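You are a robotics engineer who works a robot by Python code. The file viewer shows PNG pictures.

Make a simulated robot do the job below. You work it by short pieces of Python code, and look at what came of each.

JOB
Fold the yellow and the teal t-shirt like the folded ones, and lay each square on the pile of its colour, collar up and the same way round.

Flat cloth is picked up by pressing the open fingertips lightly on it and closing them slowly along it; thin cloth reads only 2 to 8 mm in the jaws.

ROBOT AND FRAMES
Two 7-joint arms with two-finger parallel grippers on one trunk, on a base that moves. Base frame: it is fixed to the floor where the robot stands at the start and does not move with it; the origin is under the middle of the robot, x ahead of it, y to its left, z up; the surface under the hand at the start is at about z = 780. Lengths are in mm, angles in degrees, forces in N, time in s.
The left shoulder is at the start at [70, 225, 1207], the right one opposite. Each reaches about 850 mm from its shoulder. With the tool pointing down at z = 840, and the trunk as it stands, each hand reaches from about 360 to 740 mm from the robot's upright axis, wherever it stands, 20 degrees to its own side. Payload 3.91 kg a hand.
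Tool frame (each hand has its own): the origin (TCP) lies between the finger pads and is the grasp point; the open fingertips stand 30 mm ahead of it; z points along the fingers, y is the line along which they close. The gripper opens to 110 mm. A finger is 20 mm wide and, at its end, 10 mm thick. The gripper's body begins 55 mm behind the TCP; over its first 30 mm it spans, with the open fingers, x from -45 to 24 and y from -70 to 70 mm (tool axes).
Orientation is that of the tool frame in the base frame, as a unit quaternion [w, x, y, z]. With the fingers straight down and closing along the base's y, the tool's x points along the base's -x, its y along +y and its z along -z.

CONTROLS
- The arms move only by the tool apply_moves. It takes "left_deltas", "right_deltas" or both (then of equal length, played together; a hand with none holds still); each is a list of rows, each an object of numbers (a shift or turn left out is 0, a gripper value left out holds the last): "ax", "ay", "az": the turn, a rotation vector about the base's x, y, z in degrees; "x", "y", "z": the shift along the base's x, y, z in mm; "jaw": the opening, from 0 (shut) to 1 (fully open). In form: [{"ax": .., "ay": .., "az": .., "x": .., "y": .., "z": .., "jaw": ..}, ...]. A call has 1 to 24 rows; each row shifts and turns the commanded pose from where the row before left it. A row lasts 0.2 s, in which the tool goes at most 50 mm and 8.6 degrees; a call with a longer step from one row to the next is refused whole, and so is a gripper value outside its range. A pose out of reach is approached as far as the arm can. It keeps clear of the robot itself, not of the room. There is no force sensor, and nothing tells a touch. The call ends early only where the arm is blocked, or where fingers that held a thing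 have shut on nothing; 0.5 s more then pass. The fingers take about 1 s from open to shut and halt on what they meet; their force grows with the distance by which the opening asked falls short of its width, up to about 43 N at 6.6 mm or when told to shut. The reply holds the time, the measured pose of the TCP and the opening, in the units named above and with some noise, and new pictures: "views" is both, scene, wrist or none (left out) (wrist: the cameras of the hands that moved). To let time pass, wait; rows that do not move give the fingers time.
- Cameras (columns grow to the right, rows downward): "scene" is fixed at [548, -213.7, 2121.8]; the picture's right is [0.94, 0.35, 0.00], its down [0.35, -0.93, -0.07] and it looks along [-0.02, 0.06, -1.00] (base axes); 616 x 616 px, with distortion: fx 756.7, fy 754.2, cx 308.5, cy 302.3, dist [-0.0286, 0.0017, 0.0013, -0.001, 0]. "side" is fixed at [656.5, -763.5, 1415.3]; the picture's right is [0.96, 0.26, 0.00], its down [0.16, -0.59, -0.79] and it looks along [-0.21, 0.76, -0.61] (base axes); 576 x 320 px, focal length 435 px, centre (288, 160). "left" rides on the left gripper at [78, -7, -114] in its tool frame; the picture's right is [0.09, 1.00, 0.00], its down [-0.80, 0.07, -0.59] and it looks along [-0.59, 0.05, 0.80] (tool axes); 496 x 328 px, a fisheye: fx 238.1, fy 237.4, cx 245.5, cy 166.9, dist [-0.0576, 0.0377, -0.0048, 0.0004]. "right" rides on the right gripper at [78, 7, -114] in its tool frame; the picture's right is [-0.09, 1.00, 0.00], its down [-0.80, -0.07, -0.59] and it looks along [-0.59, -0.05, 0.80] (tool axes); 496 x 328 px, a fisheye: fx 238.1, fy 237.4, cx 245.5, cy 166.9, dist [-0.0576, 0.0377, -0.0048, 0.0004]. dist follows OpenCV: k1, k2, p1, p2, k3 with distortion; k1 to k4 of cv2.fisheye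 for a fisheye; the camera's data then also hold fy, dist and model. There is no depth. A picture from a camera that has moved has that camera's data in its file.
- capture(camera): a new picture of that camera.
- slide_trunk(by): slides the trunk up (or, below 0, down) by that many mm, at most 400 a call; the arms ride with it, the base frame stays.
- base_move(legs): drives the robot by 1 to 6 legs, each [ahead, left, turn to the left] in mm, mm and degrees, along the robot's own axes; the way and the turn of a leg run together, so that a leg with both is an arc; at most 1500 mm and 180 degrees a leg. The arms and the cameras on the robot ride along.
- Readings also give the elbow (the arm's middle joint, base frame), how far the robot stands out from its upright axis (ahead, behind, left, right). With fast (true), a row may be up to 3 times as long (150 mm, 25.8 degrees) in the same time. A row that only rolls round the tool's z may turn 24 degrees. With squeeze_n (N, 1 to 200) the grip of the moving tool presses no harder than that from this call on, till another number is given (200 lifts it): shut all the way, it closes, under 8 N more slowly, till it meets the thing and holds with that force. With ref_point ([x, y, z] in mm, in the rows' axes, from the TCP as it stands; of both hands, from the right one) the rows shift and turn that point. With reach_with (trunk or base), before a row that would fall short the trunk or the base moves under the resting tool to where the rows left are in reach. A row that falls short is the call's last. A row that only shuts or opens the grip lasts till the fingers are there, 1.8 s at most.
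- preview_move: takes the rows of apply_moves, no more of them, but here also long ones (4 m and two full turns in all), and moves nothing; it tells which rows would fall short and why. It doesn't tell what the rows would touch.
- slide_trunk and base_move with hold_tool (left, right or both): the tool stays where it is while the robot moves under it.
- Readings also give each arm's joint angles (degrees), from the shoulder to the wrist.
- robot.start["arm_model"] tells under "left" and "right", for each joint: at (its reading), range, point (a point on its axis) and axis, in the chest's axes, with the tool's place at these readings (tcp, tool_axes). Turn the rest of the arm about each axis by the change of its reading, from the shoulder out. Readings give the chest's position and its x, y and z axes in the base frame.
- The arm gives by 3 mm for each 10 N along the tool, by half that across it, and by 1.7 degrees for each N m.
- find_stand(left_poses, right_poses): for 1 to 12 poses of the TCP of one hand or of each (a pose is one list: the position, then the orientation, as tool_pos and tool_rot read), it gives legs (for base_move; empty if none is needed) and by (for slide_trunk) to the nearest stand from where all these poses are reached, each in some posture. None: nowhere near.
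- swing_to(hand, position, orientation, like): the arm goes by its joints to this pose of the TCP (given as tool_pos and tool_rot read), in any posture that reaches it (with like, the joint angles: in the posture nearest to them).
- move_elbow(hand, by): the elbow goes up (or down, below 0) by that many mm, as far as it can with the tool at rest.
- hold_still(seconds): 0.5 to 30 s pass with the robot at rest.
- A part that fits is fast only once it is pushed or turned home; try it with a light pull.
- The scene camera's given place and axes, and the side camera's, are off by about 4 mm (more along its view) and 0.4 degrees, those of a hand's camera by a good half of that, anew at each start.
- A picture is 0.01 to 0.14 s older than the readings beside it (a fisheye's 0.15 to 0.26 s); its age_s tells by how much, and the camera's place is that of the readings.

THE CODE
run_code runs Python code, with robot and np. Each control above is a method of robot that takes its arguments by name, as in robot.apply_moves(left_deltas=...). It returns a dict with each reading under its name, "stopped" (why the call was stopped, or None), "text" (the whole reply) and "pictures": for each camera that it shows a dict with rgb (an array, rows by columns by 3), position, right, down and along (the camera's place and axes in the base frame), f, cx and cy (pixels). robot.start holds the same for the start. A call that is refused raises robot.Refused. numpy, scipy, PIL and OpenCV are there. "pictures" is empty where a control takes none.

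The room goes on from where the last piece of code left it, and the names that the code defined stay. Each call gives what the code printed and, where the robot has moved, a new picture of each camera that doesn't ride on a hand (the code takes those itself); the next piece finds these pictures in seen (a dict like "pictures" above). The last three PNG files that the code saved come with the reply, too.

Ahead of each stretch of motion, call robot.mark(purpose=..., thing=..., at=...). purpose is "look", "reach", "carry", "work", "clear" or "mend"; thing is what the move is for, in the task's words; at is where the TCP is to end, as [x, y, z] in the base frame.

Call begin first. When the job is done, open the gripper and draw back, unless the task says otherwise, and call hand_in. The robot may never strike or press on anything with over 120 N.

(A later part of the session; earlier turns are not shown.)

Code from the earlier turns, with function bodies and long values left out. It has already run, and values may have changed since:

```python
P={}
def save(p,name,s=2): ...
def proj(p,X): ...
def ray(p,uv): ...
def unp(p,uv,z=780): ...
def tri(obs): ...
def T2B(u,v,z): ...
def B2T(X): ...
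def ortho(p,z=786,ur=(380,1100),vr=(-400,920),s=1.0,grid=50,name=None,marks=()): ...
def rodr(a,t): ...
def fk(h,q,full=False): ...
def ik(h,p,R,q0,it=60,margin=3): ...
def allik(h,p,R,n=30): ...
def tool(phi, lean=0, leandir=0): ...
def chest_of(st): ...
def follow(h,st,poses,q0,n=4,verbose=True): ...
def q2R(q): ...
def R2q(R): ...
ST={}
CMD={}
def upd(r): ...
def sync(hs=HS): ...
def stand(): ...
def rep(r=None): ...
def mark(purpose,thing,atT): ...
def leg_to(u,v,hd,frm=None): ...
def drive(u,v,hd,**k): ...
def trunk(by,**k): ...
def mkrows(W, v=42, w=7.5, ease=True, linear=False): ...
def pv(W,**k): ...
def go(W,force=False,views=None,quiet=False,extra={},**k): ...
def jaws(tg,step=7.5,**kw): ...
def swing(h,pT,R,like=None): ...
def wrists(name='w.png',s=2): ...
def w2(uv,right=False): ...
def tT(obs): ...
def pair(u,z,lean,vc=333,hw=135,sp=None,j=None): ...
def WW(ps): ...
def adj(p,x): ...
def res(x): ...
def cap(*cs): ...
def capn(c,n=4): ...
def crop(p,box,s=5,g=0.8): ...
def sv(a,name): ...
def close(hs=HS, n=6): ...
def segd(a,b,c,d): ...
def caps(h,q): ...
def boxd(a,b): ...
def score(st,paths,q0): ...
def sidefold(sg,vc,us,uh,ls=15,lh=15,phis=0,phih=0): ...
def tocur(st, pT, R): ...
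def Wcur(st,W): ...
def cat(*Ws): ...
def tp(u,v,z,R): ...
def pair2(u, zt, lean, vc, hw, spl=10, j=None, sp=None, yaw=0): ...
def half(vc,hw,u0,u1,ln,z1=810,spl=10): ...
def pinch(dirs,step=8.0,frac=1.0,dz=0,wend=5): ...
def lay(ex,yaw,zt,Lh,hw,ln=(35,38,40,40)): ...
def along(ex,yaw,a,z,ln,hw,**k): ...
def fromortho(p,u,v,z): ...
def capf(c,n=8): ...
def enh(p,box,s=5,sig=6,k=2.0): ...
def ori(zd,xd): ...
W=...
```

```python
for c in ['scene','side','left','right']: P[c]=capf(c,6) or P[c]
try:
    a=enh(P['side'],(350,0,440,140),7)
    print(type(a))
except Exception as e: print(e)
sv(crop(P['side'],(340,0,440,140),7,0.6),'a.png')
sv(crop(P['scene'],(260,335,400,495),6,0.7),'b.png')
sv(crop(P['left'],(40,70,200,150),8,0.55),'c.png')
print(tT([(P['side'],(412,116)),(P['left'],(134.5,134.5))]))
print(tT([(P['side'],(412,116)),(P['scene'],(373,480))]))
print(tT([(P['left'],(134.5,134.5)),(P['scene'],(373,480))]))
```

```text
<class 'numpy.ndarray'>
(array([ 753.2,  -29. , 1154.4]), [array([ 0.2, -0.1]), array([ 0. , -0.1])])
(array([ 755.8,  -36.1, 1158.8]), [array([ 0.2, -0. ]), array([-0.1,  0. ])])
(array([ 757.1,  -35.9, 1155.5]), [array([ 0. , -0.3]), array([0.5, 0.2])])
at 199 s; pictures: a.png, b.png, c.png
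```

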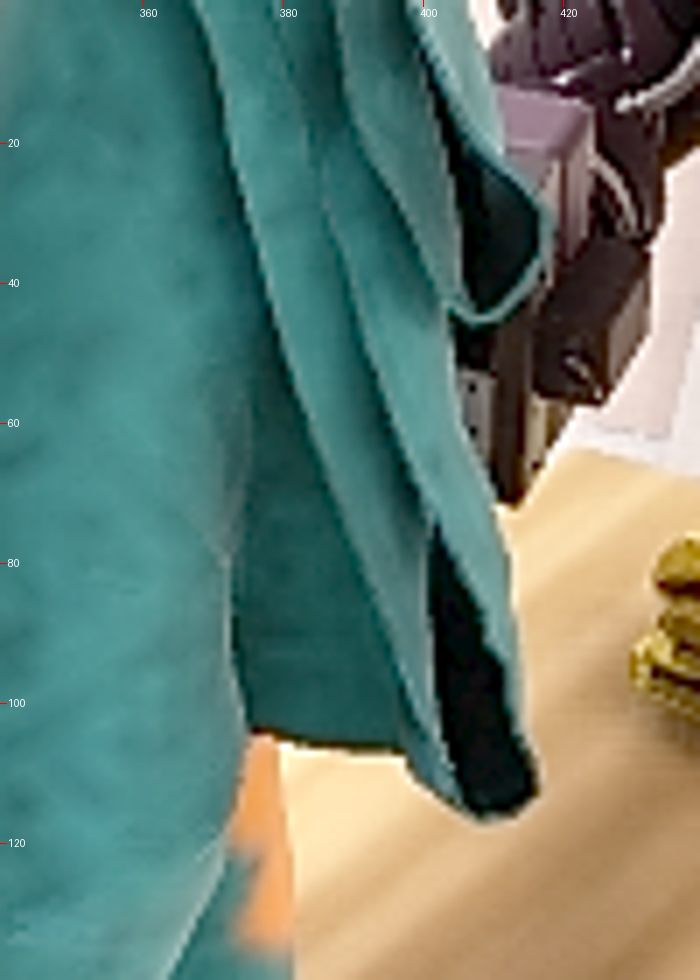

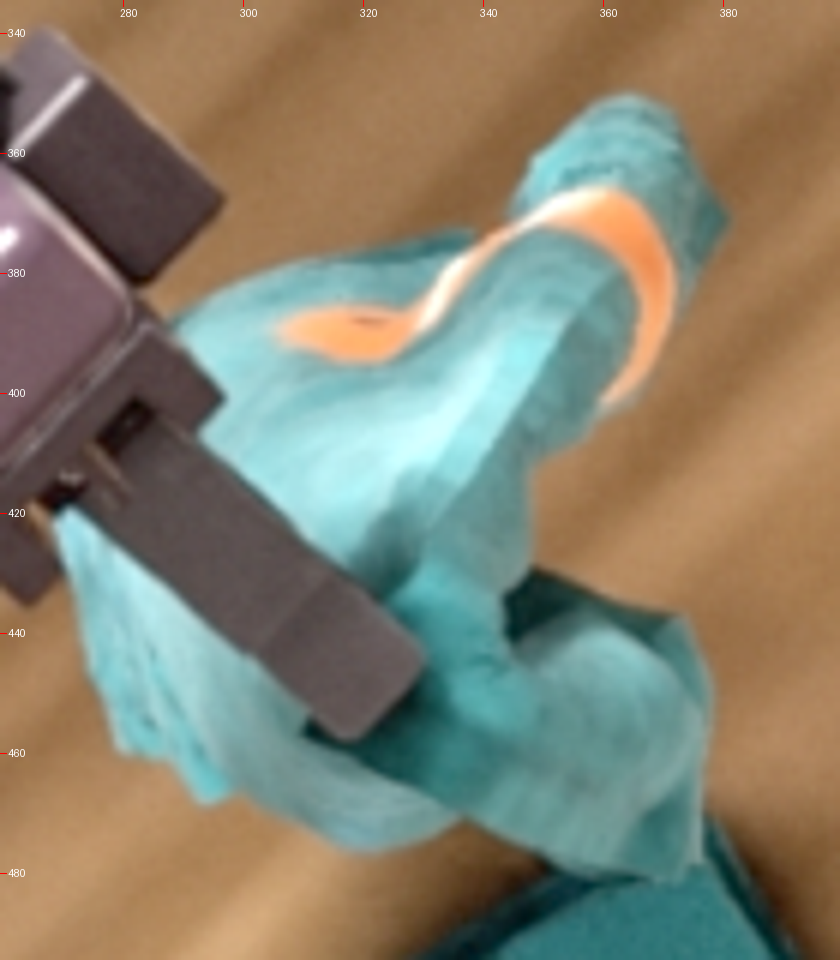

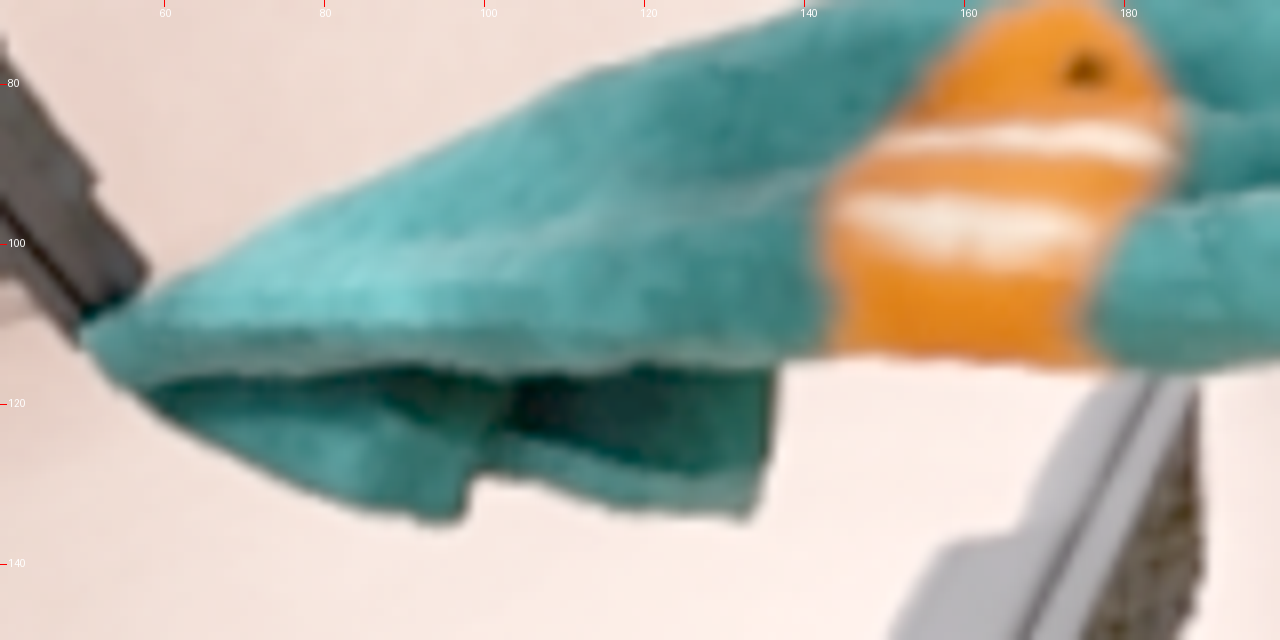

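```python
print('ridge',B2T(unp(P['scene'],(362,355),900)), 'loop', tT([(P['side'],(414,40)),(P['left'],(96,134))]))
print('seam in', tT([(P['side'],(376,104)),(P['left'],(136,116))]))
print('cuffs', B2T(unp(P['scene'],(280,458),860)),B2T(unp(P['scene'],(295,467),860)))
def wp(u,v,z,R,j=None,sp=None): return (tp(u,v,z,R),R,j,sp)
print(tp(640,300,792,tool(315,0)))
W={'right':[wp(650,-50,1190,tool(270,55),0,35),wp(648,40,1060,tool(275,40),0,35),wp(645,150,945,tool(285,25),0,35)],
   'left':[((575,380,1040),ori((0.1,-0.8,-0.7),(-1,0,0)),70,35),((580,450,1010),ori((0.05,-0.4,-0.9),(-1,0,0)),56,35),((590,490,980),ori((0.05,-0.2,-1),(-1,0,0)),46,35)]}
W2={'right':[wp(642,260,840,tool(300,12),0,30),wp(640,320,792,tool(315,0),0,25)],
    'left':[((590,520,980),ori((0.05,-0.2,-1),(-1,0,0)),46,35),((590,560,980),ori((0.05,-0.2,-1),(-1,0,0)),46,35)]}
print(pv(W)); print(pv(cat(W,W2)))
for h in ['left','right']: print([j['range'] for j in robot.start['arm_model'][h]['joints']] if 'joints' in robot.start['arm_model'][h] else robot.start['arm_model'][h])
```

```text
ridge [651.9424195   82.96869895 900.        ] loop (array([ 742.3,  -38.8, 1242.2]), [array([-1. ,  1.5]), array([-0.6,  0.5])])
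seam in (array([ 699.3,   -8.5, 1140.8]), [array([ 1.2, -0. ]), array([ 0. , -0.7])])
cuffs [ 671.84639019 -131.99199543  860.        ] [ 699.97265935 -125.70766394  860.        ]
(np.float64(640.0), np.float64(300.0), np.float64(822.0))
(14, 'every row is in reach')
(22, "right hand would fall short: row 18, 19, 20, 21, 22 (row 18: the arm would meet the robot's body; short by 8.0 mm and 1.0 degrees; no clear posture reaches the last pose from here; it does with the base 0.0 mm ahead and 100.0 to the left; it does with the tool turned by [28.0, -12.0, 0.0] degrees about the base axes; with reach_with the robot looks for a place from which the rows are in reach)")
{'at': [129.13, 31.05, -124.03, 98.92, -73.25, 30.45, 152.31], 'range': [[-66.0, 170.0], [-23.0, 147.0], [-147.0, 147.0], [2.0, 144.0], [-84.0, 84.0], [-115.0, 115.0], [-172.0, 172.0]], 'point': [[65.0, 155.6, 0.4], [65.0, 225.6, 0.4], [124.6, 272.0, 49.2], [277.4, 366.2, 160.1], [456.4, 151.4, 100.9], [490.5, 169.0, 36.5], [490.9, 168.9, -18.5]], 'axis': [[0.0, -1.0, 0.0005], [-0.6343, 0.0004, 0.7731], [-0.6623, -0.5161, -0.5432], [0.3025, 0.4791, -0.824], [-0.7606, -0.3997, -0.5116], [-0.4629, 0.8864, -0.0043], [-0.007, 0.0012, 1.0]], 'slides': [False, False, False, False, False, False, False], 'tcp': [491.8, 168.7, -153.5], 'tool_axes': [[-1.0, 0.0021, -0.007], [0.0021, 1.0, -0.0012], [0.007, -0.0012, -1.0]]}
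{'at': [-38.15, 134.27, 42.59, 111.14, -72.13, 28.86, 145.35], 'range': [[-66.0, 170.0], [-23.0, 147.0], [-147.0, 147.0], [2.0, 144.0], [-84.0, 84.0], [-115.0, 115.0], [-172.0, 172.0]], 'point': [[65.0, -154.4, 0.5], [65.0, -224.4, 0.6], [103.6, -288.9, 50.2], [211.3, -429.7, 164.5], [415.1, -240.5, 98.9], [445.4, -261.2, 33.5], [445.8, -261.2, -21.5]], 'axis': [[0.0, -1.0, 0.0005], [-0.789, 0.0003, 0.6144], [0.4289, -0.7158, 0.5511], [-0.21, 0.5143, 0.8315], [0.7169, -0.4972, 0.4886], [0.5683, 0.8228, 0.0035], [0.0076, -0.001, -1.0]], 'slides': [False, False, False, False, False, False, False], 'tcp': [446.8, -261.4, -156.5], 'tool_axes': [[-1.0, -0.0003, -0.0076], [-0.0003, 1.0, -0.001], [0.0076, -0.001, -1.0]]}
at 199 s; pictures: scene, side
```

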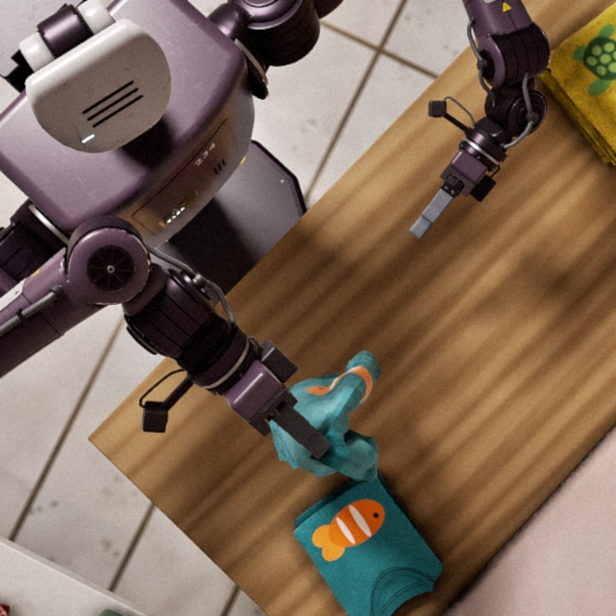

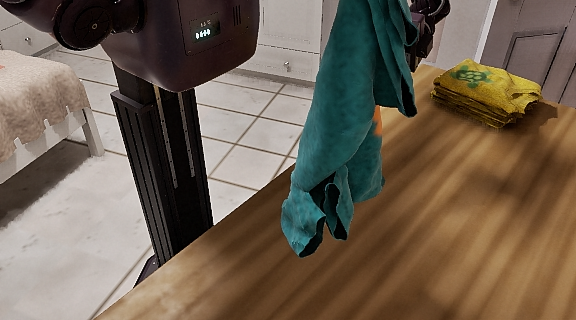

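```python
RL=ori((0.05,-0.2,-1),(-1,0,0))
W={'right':[wp(635,-40,1200,tool(270,55),0,35),wp(625,30,1080,tool(272,42),0,35),wp(622,90,1000,tool(278,30),0,30)],
   'left':[((580,350,1040),ori((0.1,-0.8,-0.7),(-1,0,0)),70,30),((585,400,1010),ori((0.05,-0.4,-0.9),(-1,0,0)),56,30),((590,420,990),RL,46,30)]}
print(pv(W))
q=follow('right',(194,276,0.2,1),[(tp(622,290,1000,tool(278,30)),tool(278,30)),(tp(622,360,880,tool(290,15)),tool(290,15)),(tp(622,400,792,tool(305,0)),tool(305,0))],np.array([150,40,-101,120,-75,10,100.]))
print(q)
mark('carry','teal t-shirt',(622,400,822))
go(W); rep()
```

```text
(13, 'every row is in reach')
right [ 607.  290. 1026.] [ 129.    6. -111.  121.  -68.   -2.  105.] 0.0 elbow [ 500.   42. 1394.]
right [614. 360. 909.] [ 113.   -9. -120.   98.  -58.    4.   86.] 0.0 elbow [ 537.  117. 1316.]
right [622. 400. 822.] [ 100.  -20. -130.   73.  -50.   21.   62.] 0.0 elbow [ 538.  169. 1245.]
[(array([ 129.4200785 ,    5.68924363, -111.06623559,  120.94187356,
        -67.93215813,   -1.74794494,  105.30751668]), np.float64(0.0035202274419373603), array([ 499.67073419,   41.72529038, 1394.26104069])), (array([ 113.34130802,   -9.0243061 , -119.85511593,   97.72215153,
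        -58.05383144,    4.42968674,   85.94506192]), np.float64(0.01632822587783628), array([ 536.57164355,  117.17028979, 1316.33690377])), (array([ 100.0525708 ,  -19.7859843 , -129.76748951,   72.86279808,
        -50.22527457,   21.08141261,   62.00857104]), np.float64(0.03675515414075424), array([ 538.23133451,  168.96125965, 1244.90461121]))]
13 rows
left at [590.2 418.8 991.3] err [ 0.2 -1.2  1.3] w 46.4 q [ 126   82 -120  117  -84   15  126]
right at [ 606.3   88.2 1026.5] err [-0.7 -1.8  0.5] w 2.7 q [ 133    5 -113  123  -65    0  107]
stand (np.float64(194.1), np.float64(75.7), np.float64(0.2), 1.2) t 201.8
left at [590.2 418.8 991.3] err [ 0.2 -1.2  1.3] w 46.4 q [ 126   82 -120  117  -84   15  126]
right at [ 606.3   88.2 1026.5] err [-0.7 -1.8  0.5] w 2.7 q [ 133    5 -113  123  -65    0  107]
stand (np.float64(194.1), np.float64(75.7), np.float64(0.2), 1.2) t 201.8
at 202 s; pictures: scene, side
```

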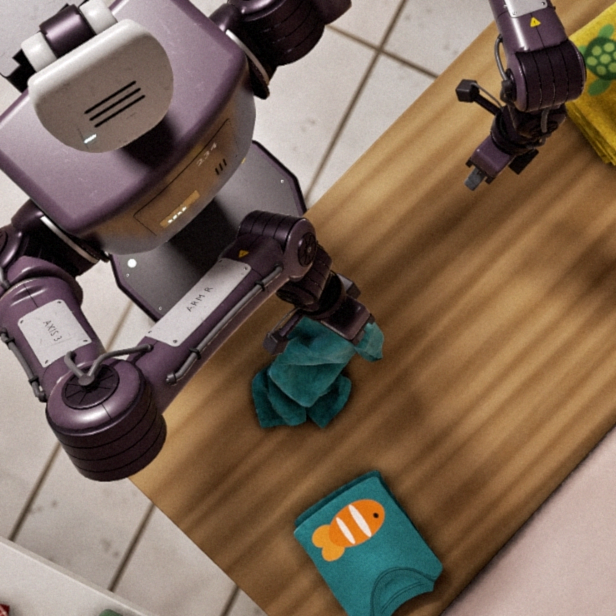

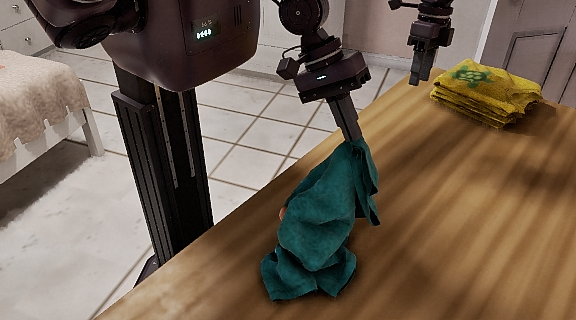

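```python
drive(194,286,0); rep()
cap('scene','side','left','right')
sv(crop(P['side'],(270,80,500,300),4,0.65),'a.png')
sv(crop(P['scene'],(290,200,520,430),4,0.7),'b.png')
wrists()
```

```text
left at [590.9 624.2 990.5] err [0. 0. 0.] w 46.4 q [ 126   82 -120  117  -84   15  126]
right at [ 606.1  293.5 1025.9] err [0. 0. 0.] w 2.7 q [ 133    5 -113  123  -65   -1  107]
stand (np.float64(195.3), np.float64(277.9), np.float64(0.4), 1.2) t 204.8
left at [590.9 624.2 990.5] err [0. 0. 0.] w 46.4 q [ 126   82 -120  117  -84   15  126]
right at [ 606.1  293.5 1025.9] err [0. 0. 0.] w 2.7 q [ 133    5 -113  123  -65   -1  107]
stand (np.float64(195.3), np.float64(277.9), np.float64(0.4), 1.2) t 204.8
at 206 s; pictures: scene, side, a.png, b.png, w.png
```

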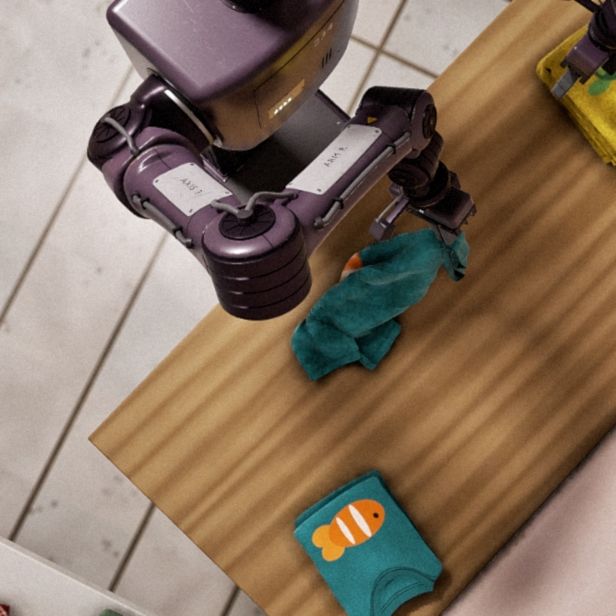

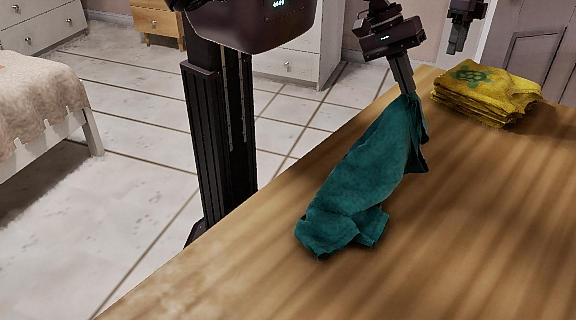

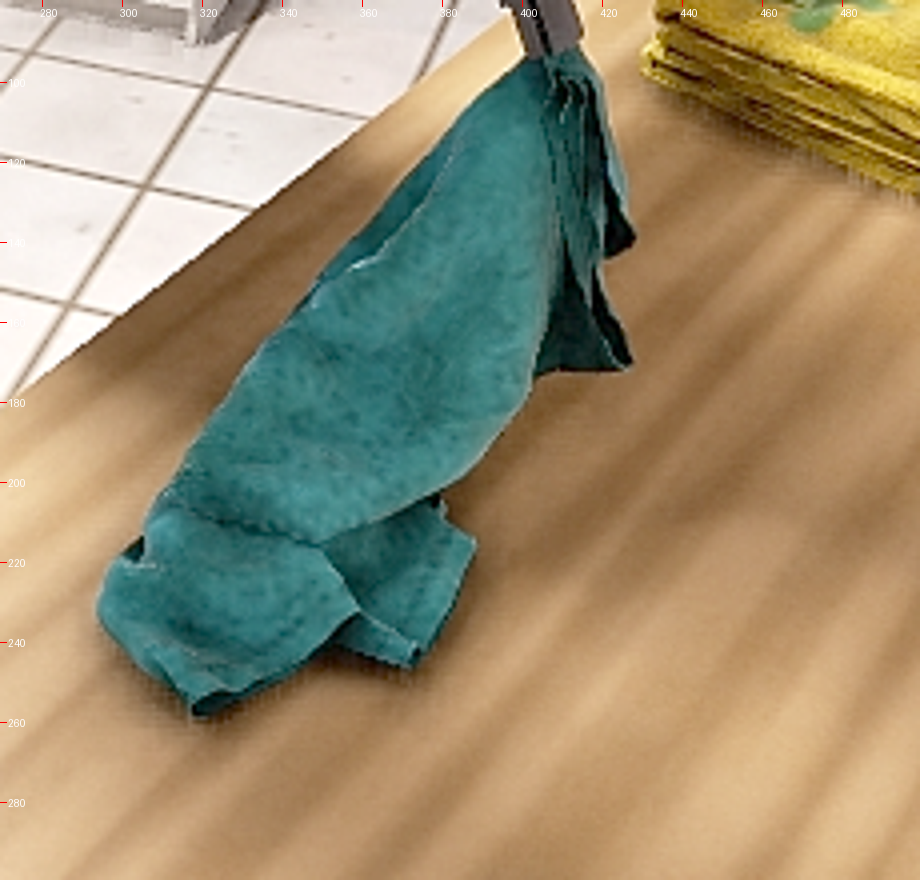

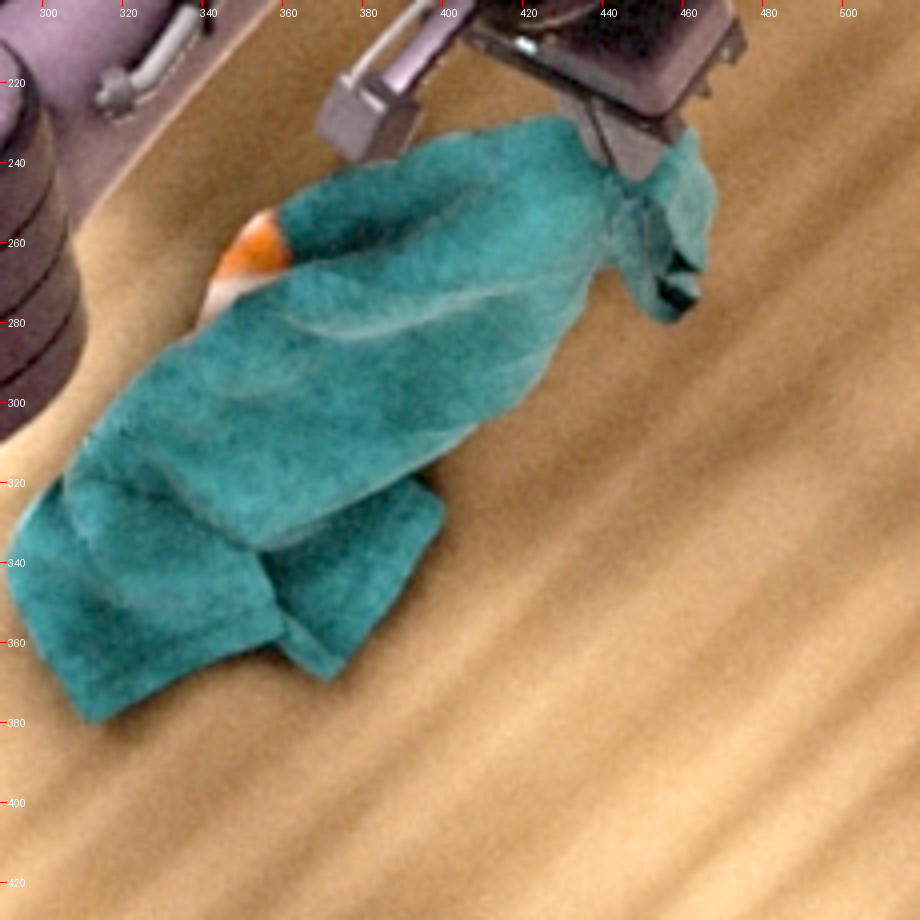

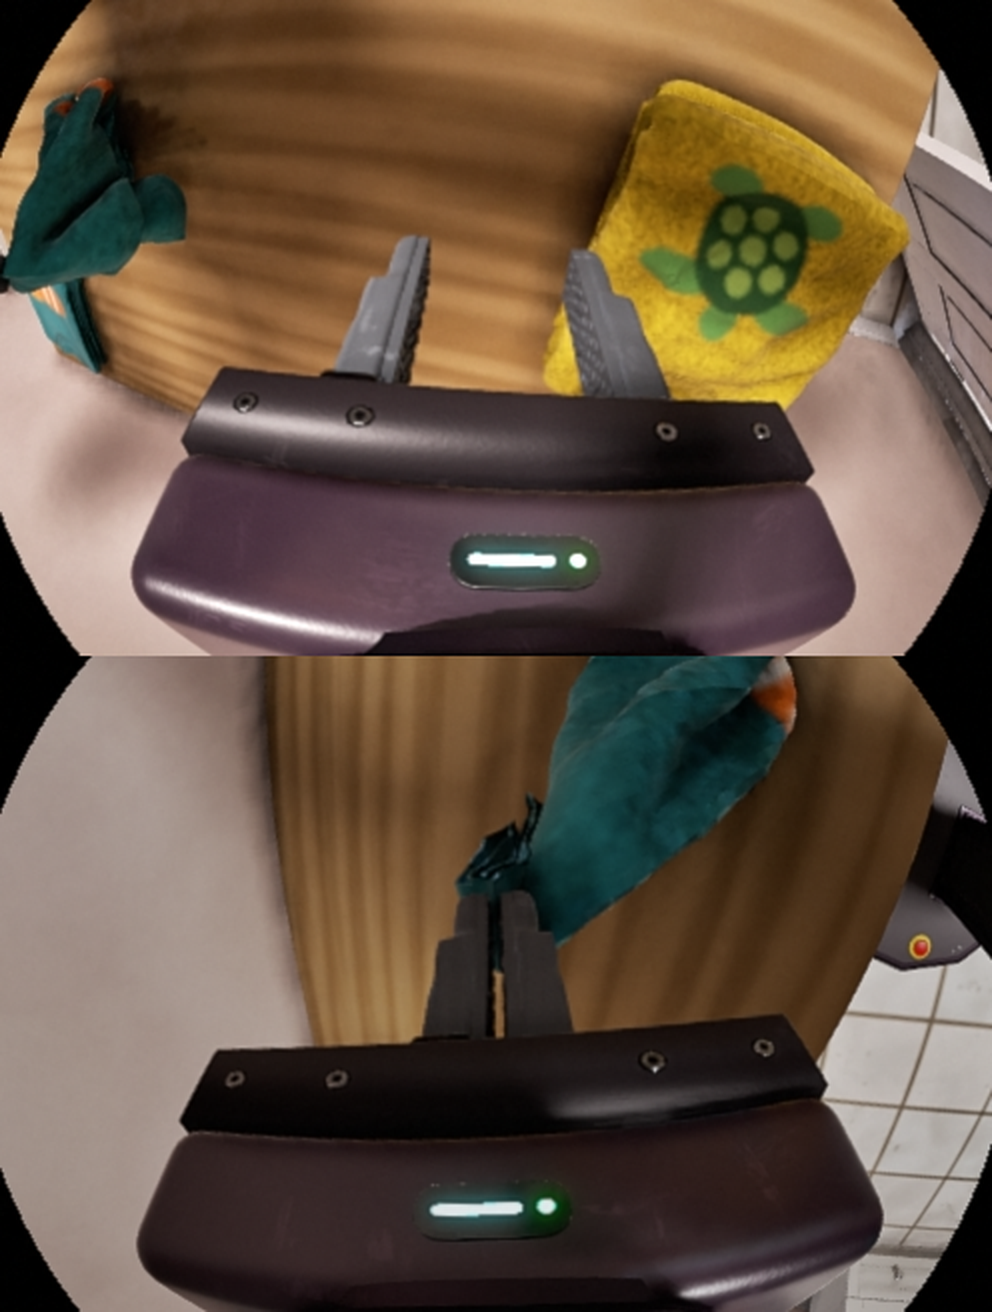

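```python
print(tT([(P['side'],(426,171)),(P['left'],(92,120))]), tT([(P['side'],(426,171)),(P['scene'],(457,279))]), tT([(P['side'],(426,171)),(P['right'],(265,70))]))
print('loop',tT([(P['side'],(427,140)),(P['scene'],(465,265))]))
for (ue,ve,le,ld) in [(570,410,0,0),(570,410,12,80),(570,400,18,70),(580,420,20,70)]:
    W={'right':[wp(612,325,940,tool(285,24,20),0,30),wp(592,370,860,tool(295,max(le,12),ld*0.7),0,30),wp(ue,ve,792,tool(305,le,ld),0,22)]}
    print(ue,ve,le,ld,pv(W))
```

```text
(array([689.6, 308.2, 825.8]), [array([1.5, 0. ]), array([-0.6, -1.5])]) (array([687.5, 294.9, 833.6]), [array([-1.3, -0.1]), array([1.5, 0.6])]) (array([689. , 289.3, 836.3]), [array([-1.5,  0.5]), array([-2.1,  1.2])])
loop (array([673.9, 305.2, 901.8]), [array([-0., -0.]), array([0.1, 0.1])])
570 410 0 0 (10, 'every row is in reach')
570 410 12 80 (10, 'every row is in reach')
570 400 18 70 (10, 'every row is in reach')
580 420 20 70 (10, 'every row is in reach')
at 208 s; pictures: scene, side
```

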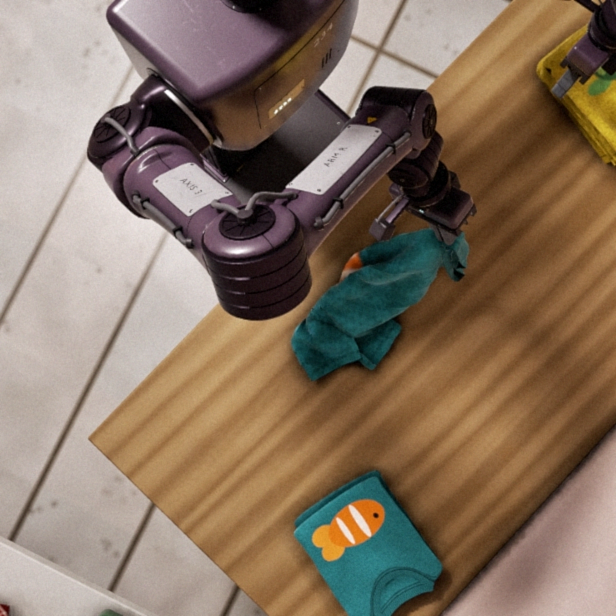

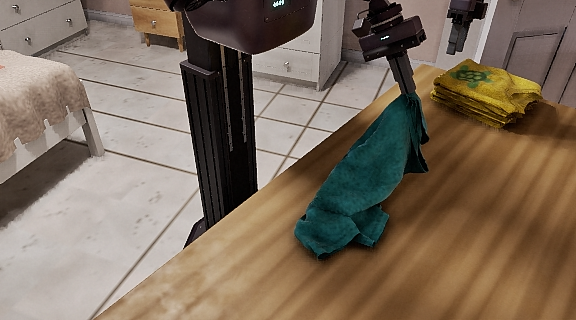

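```python
W={'right':[wp(618,305,945,tool(283,25,10),0,28),wp(598,365,865,tool(295,14,40),0,28),wp(572,422,792,tool(308,6,70),0,22)]}
print(pv(W))
mark('carry','teal t-shirt',(572,422,822))
go(W)
cap('scene','side','left','right')
sv(crop(P['side'],(290,90,490,270),5,0.6),'a.png')
sv(crop(P['scene'],(330,150,530,350),5,0.7),'b.png')
wrists()
```

```text
(11, 'every row is in reach')
11 rows
left at [590.7 623.8 990.9] err [-0.2 -0.4  0.4] w 46.4 q [ 126   82 -120  117  -84   15  126]
right at [570.6 418.7 822.7] err [-0.4 -0.4  0.9] w 2.7 q [  98  -14 -121   86  -52    6   64]
stand (np.float64(195.3), np.float64(277.9), np.float64(0.4), 0.2) t 210.2
at 210 s; pictures: scene, side, a.png, b.png, w.png
```

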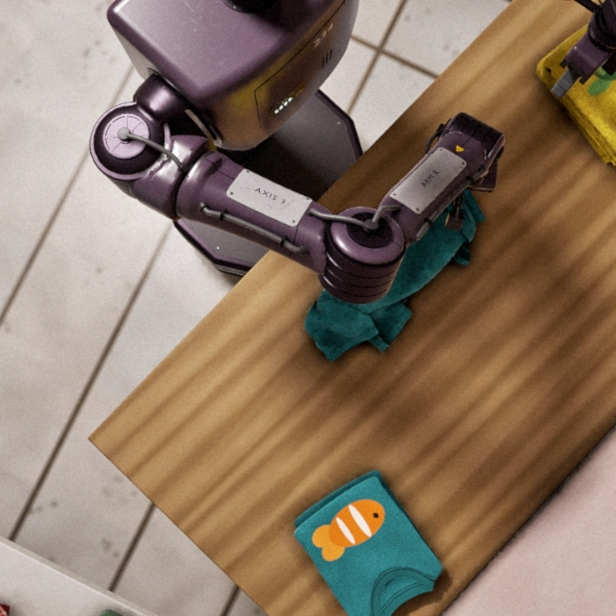

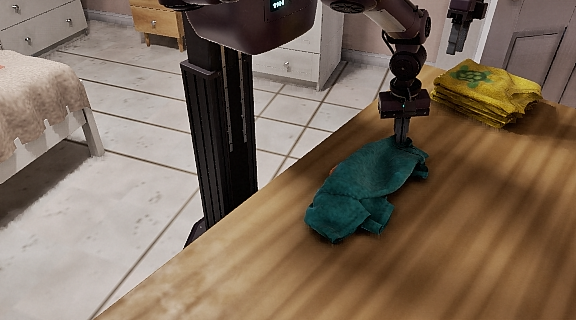

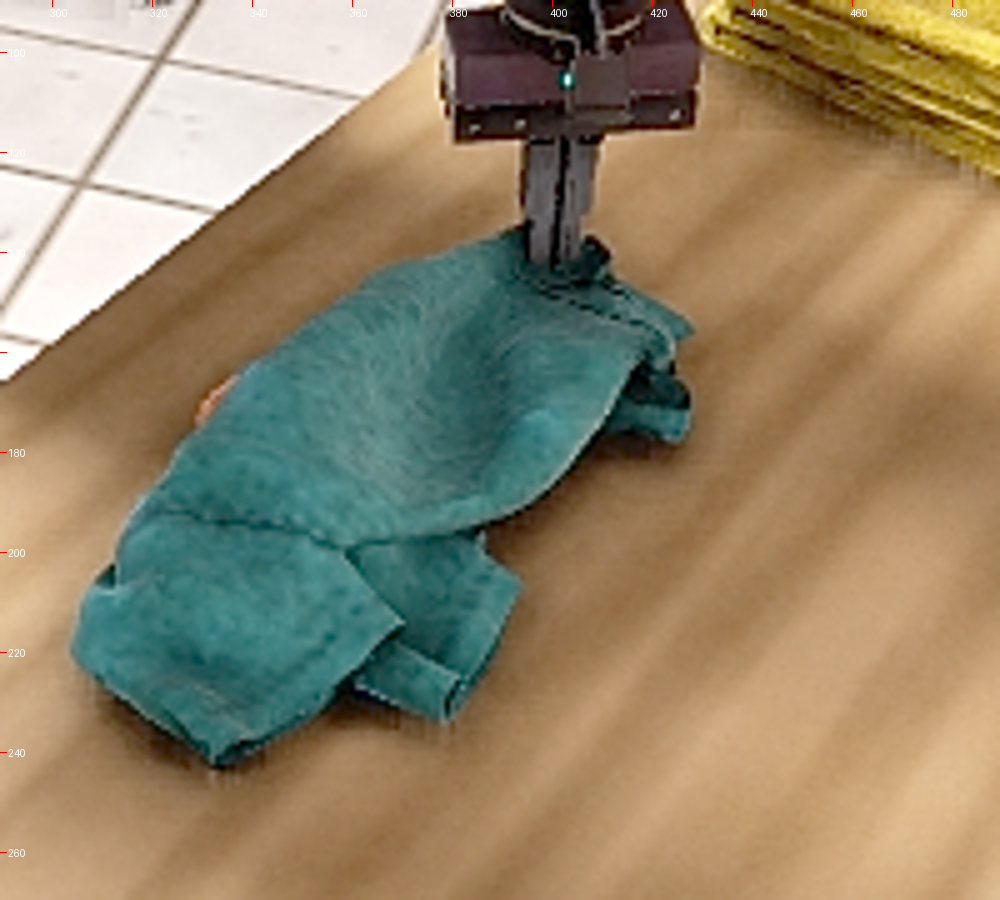

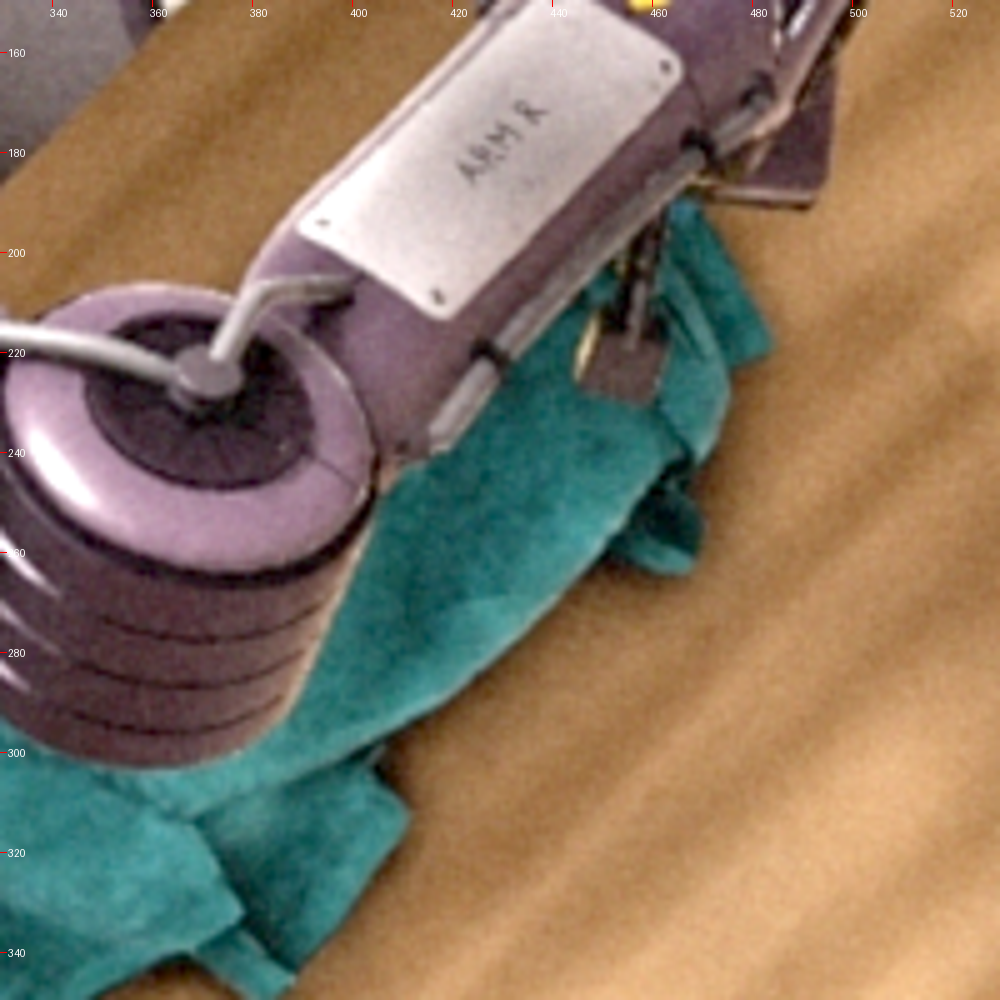

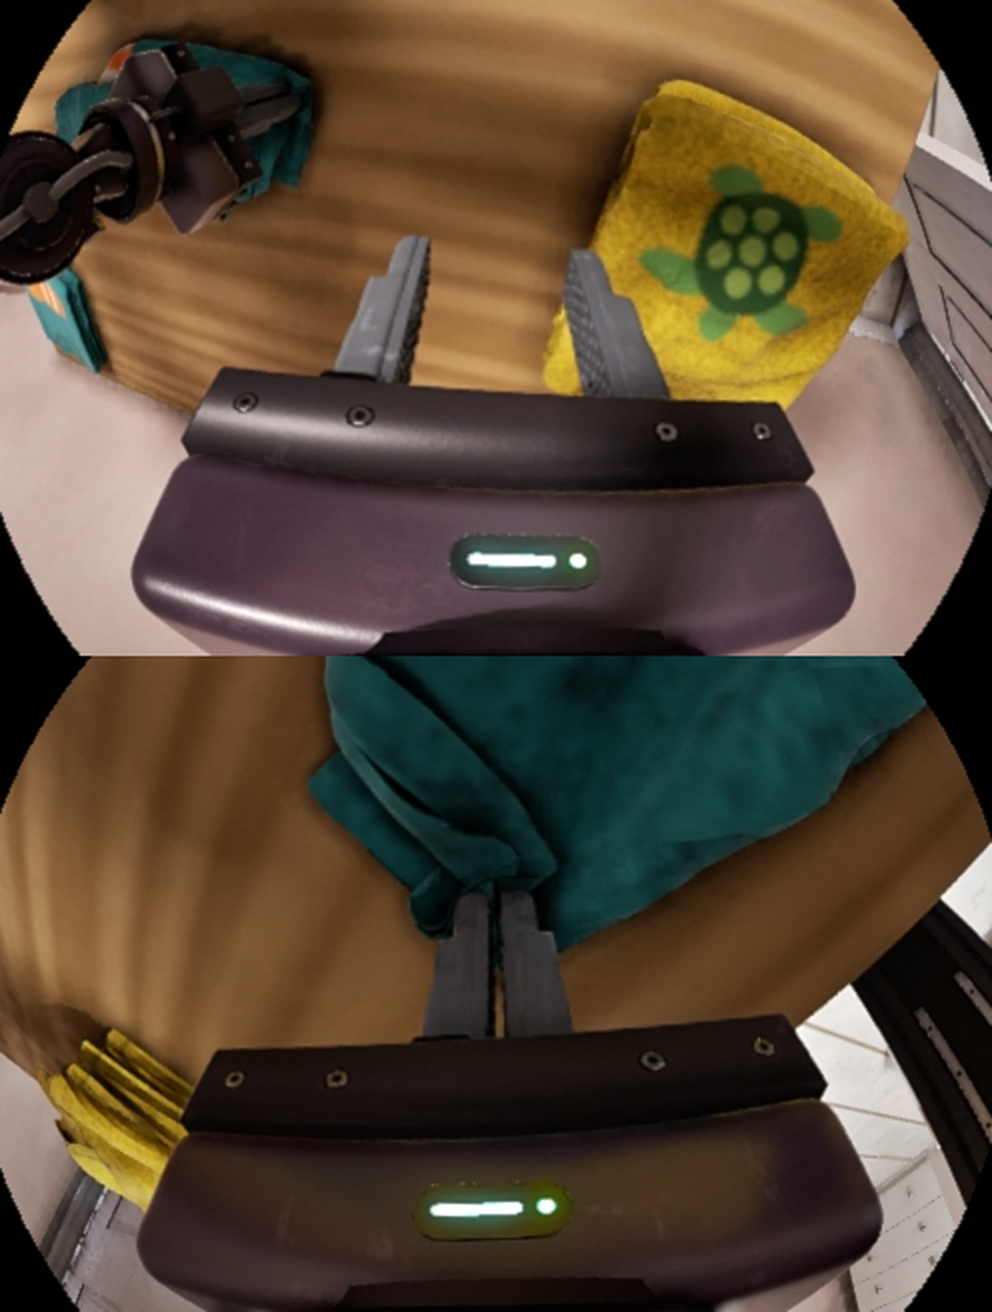

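```python
for c in ['scene','side','left','right']: P[c]=capf(c,8) or P[c]
sv(enh(P['side'],(370,125,440,205),13),'a.png')
sv(enh(P['right'],(140,0,330,160),6),'b.png')
sv(enh(P['left'],(80,15,175,120),9),'c.png')
```

```text
at 210 s; pictures: a.png, b.png, c.png
```

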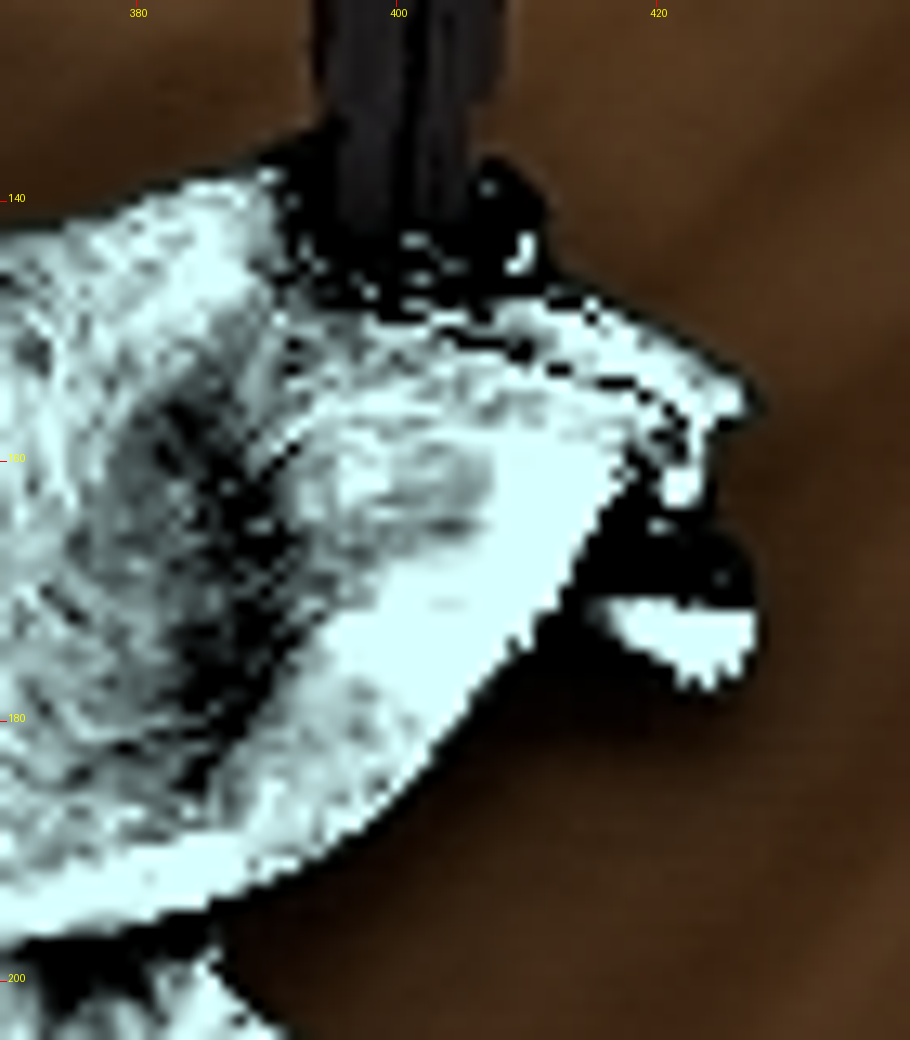

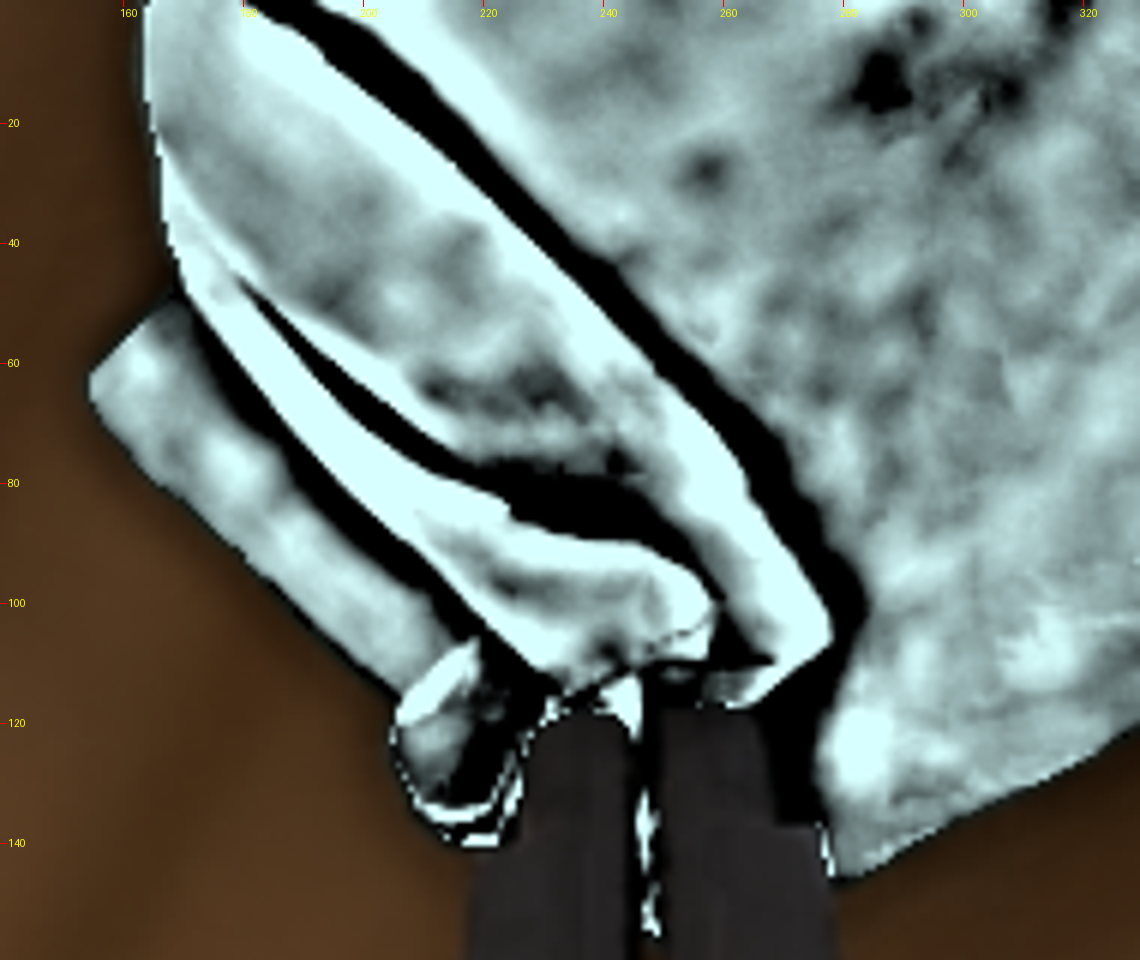

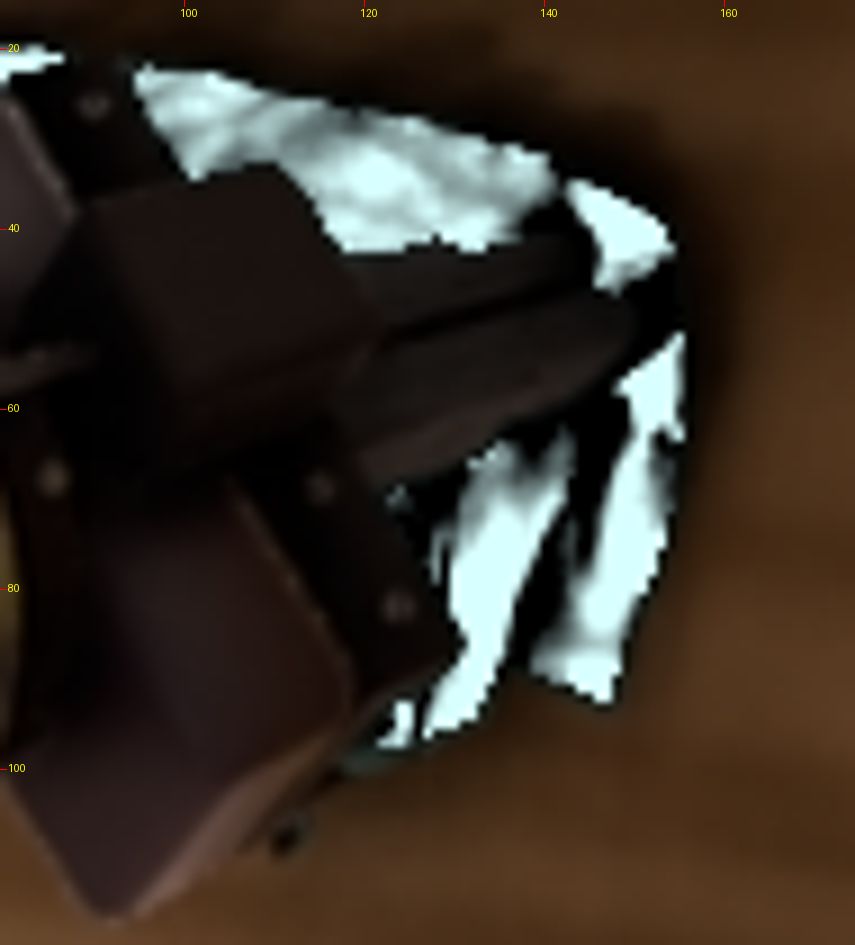

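```python
print(tT([(P['side'],(425,176)),(P['scene'],(466,263))]))
mark('clear','teal t-shirt',(640,250,960))
R1=tool(308,6,70)
W={'right':[(CMD['right'][0] if False else tp(571,419,794,R1),R1,22,10),(tp(574,415,840,R1),R1,26,25),((620,330,930),tool(285,4,60),46,38),((665,250,950),tool(270,0),46,35)],
   'left':[((591,624,991),None,46,10),((588,615,990),None,46,25),((578,570,975),tool(150,8,290),46,35),((570,540,960),tool(125,8,290),46,35)]}
print(pv(W))
jaws(right=22) if False else None
go(W)
for c in ['scene','side','left','right']: P[c]=capf(c,6) or P[c]
sv(crop(P['side'],(340,110,460,220),8,0.55),'a.png')
sv(crop(P['right'],(100,0,400,200),4,0.55),'b.png')
sv(crop(P['left'],(100,0,400,200),4,0.55),'c.png')
```

```text
(array([680. , 335.2, 789.3]), [array([ 0.4, -0. ]), array([-0.4, -0.1])])
(11, 'every row is in reach')
11 rows
left at [569.9 539.5 959.7] err [-0.1 -0.5 -0.3] w 46.4 q [ 122   72 -123  129  -74    8   91]
right at [664.9 249.6 950.7] err [-0.1 -0.4  0.7] w 45.6 q [ 111   15 -115   96  -68   18   81]
stand (np.float64(195.3), np.float64(277.9), np.float64(0.4), 1.4) t 212.9
at 213 s; pictures: scene, side, a.png, b.png, c.png
```

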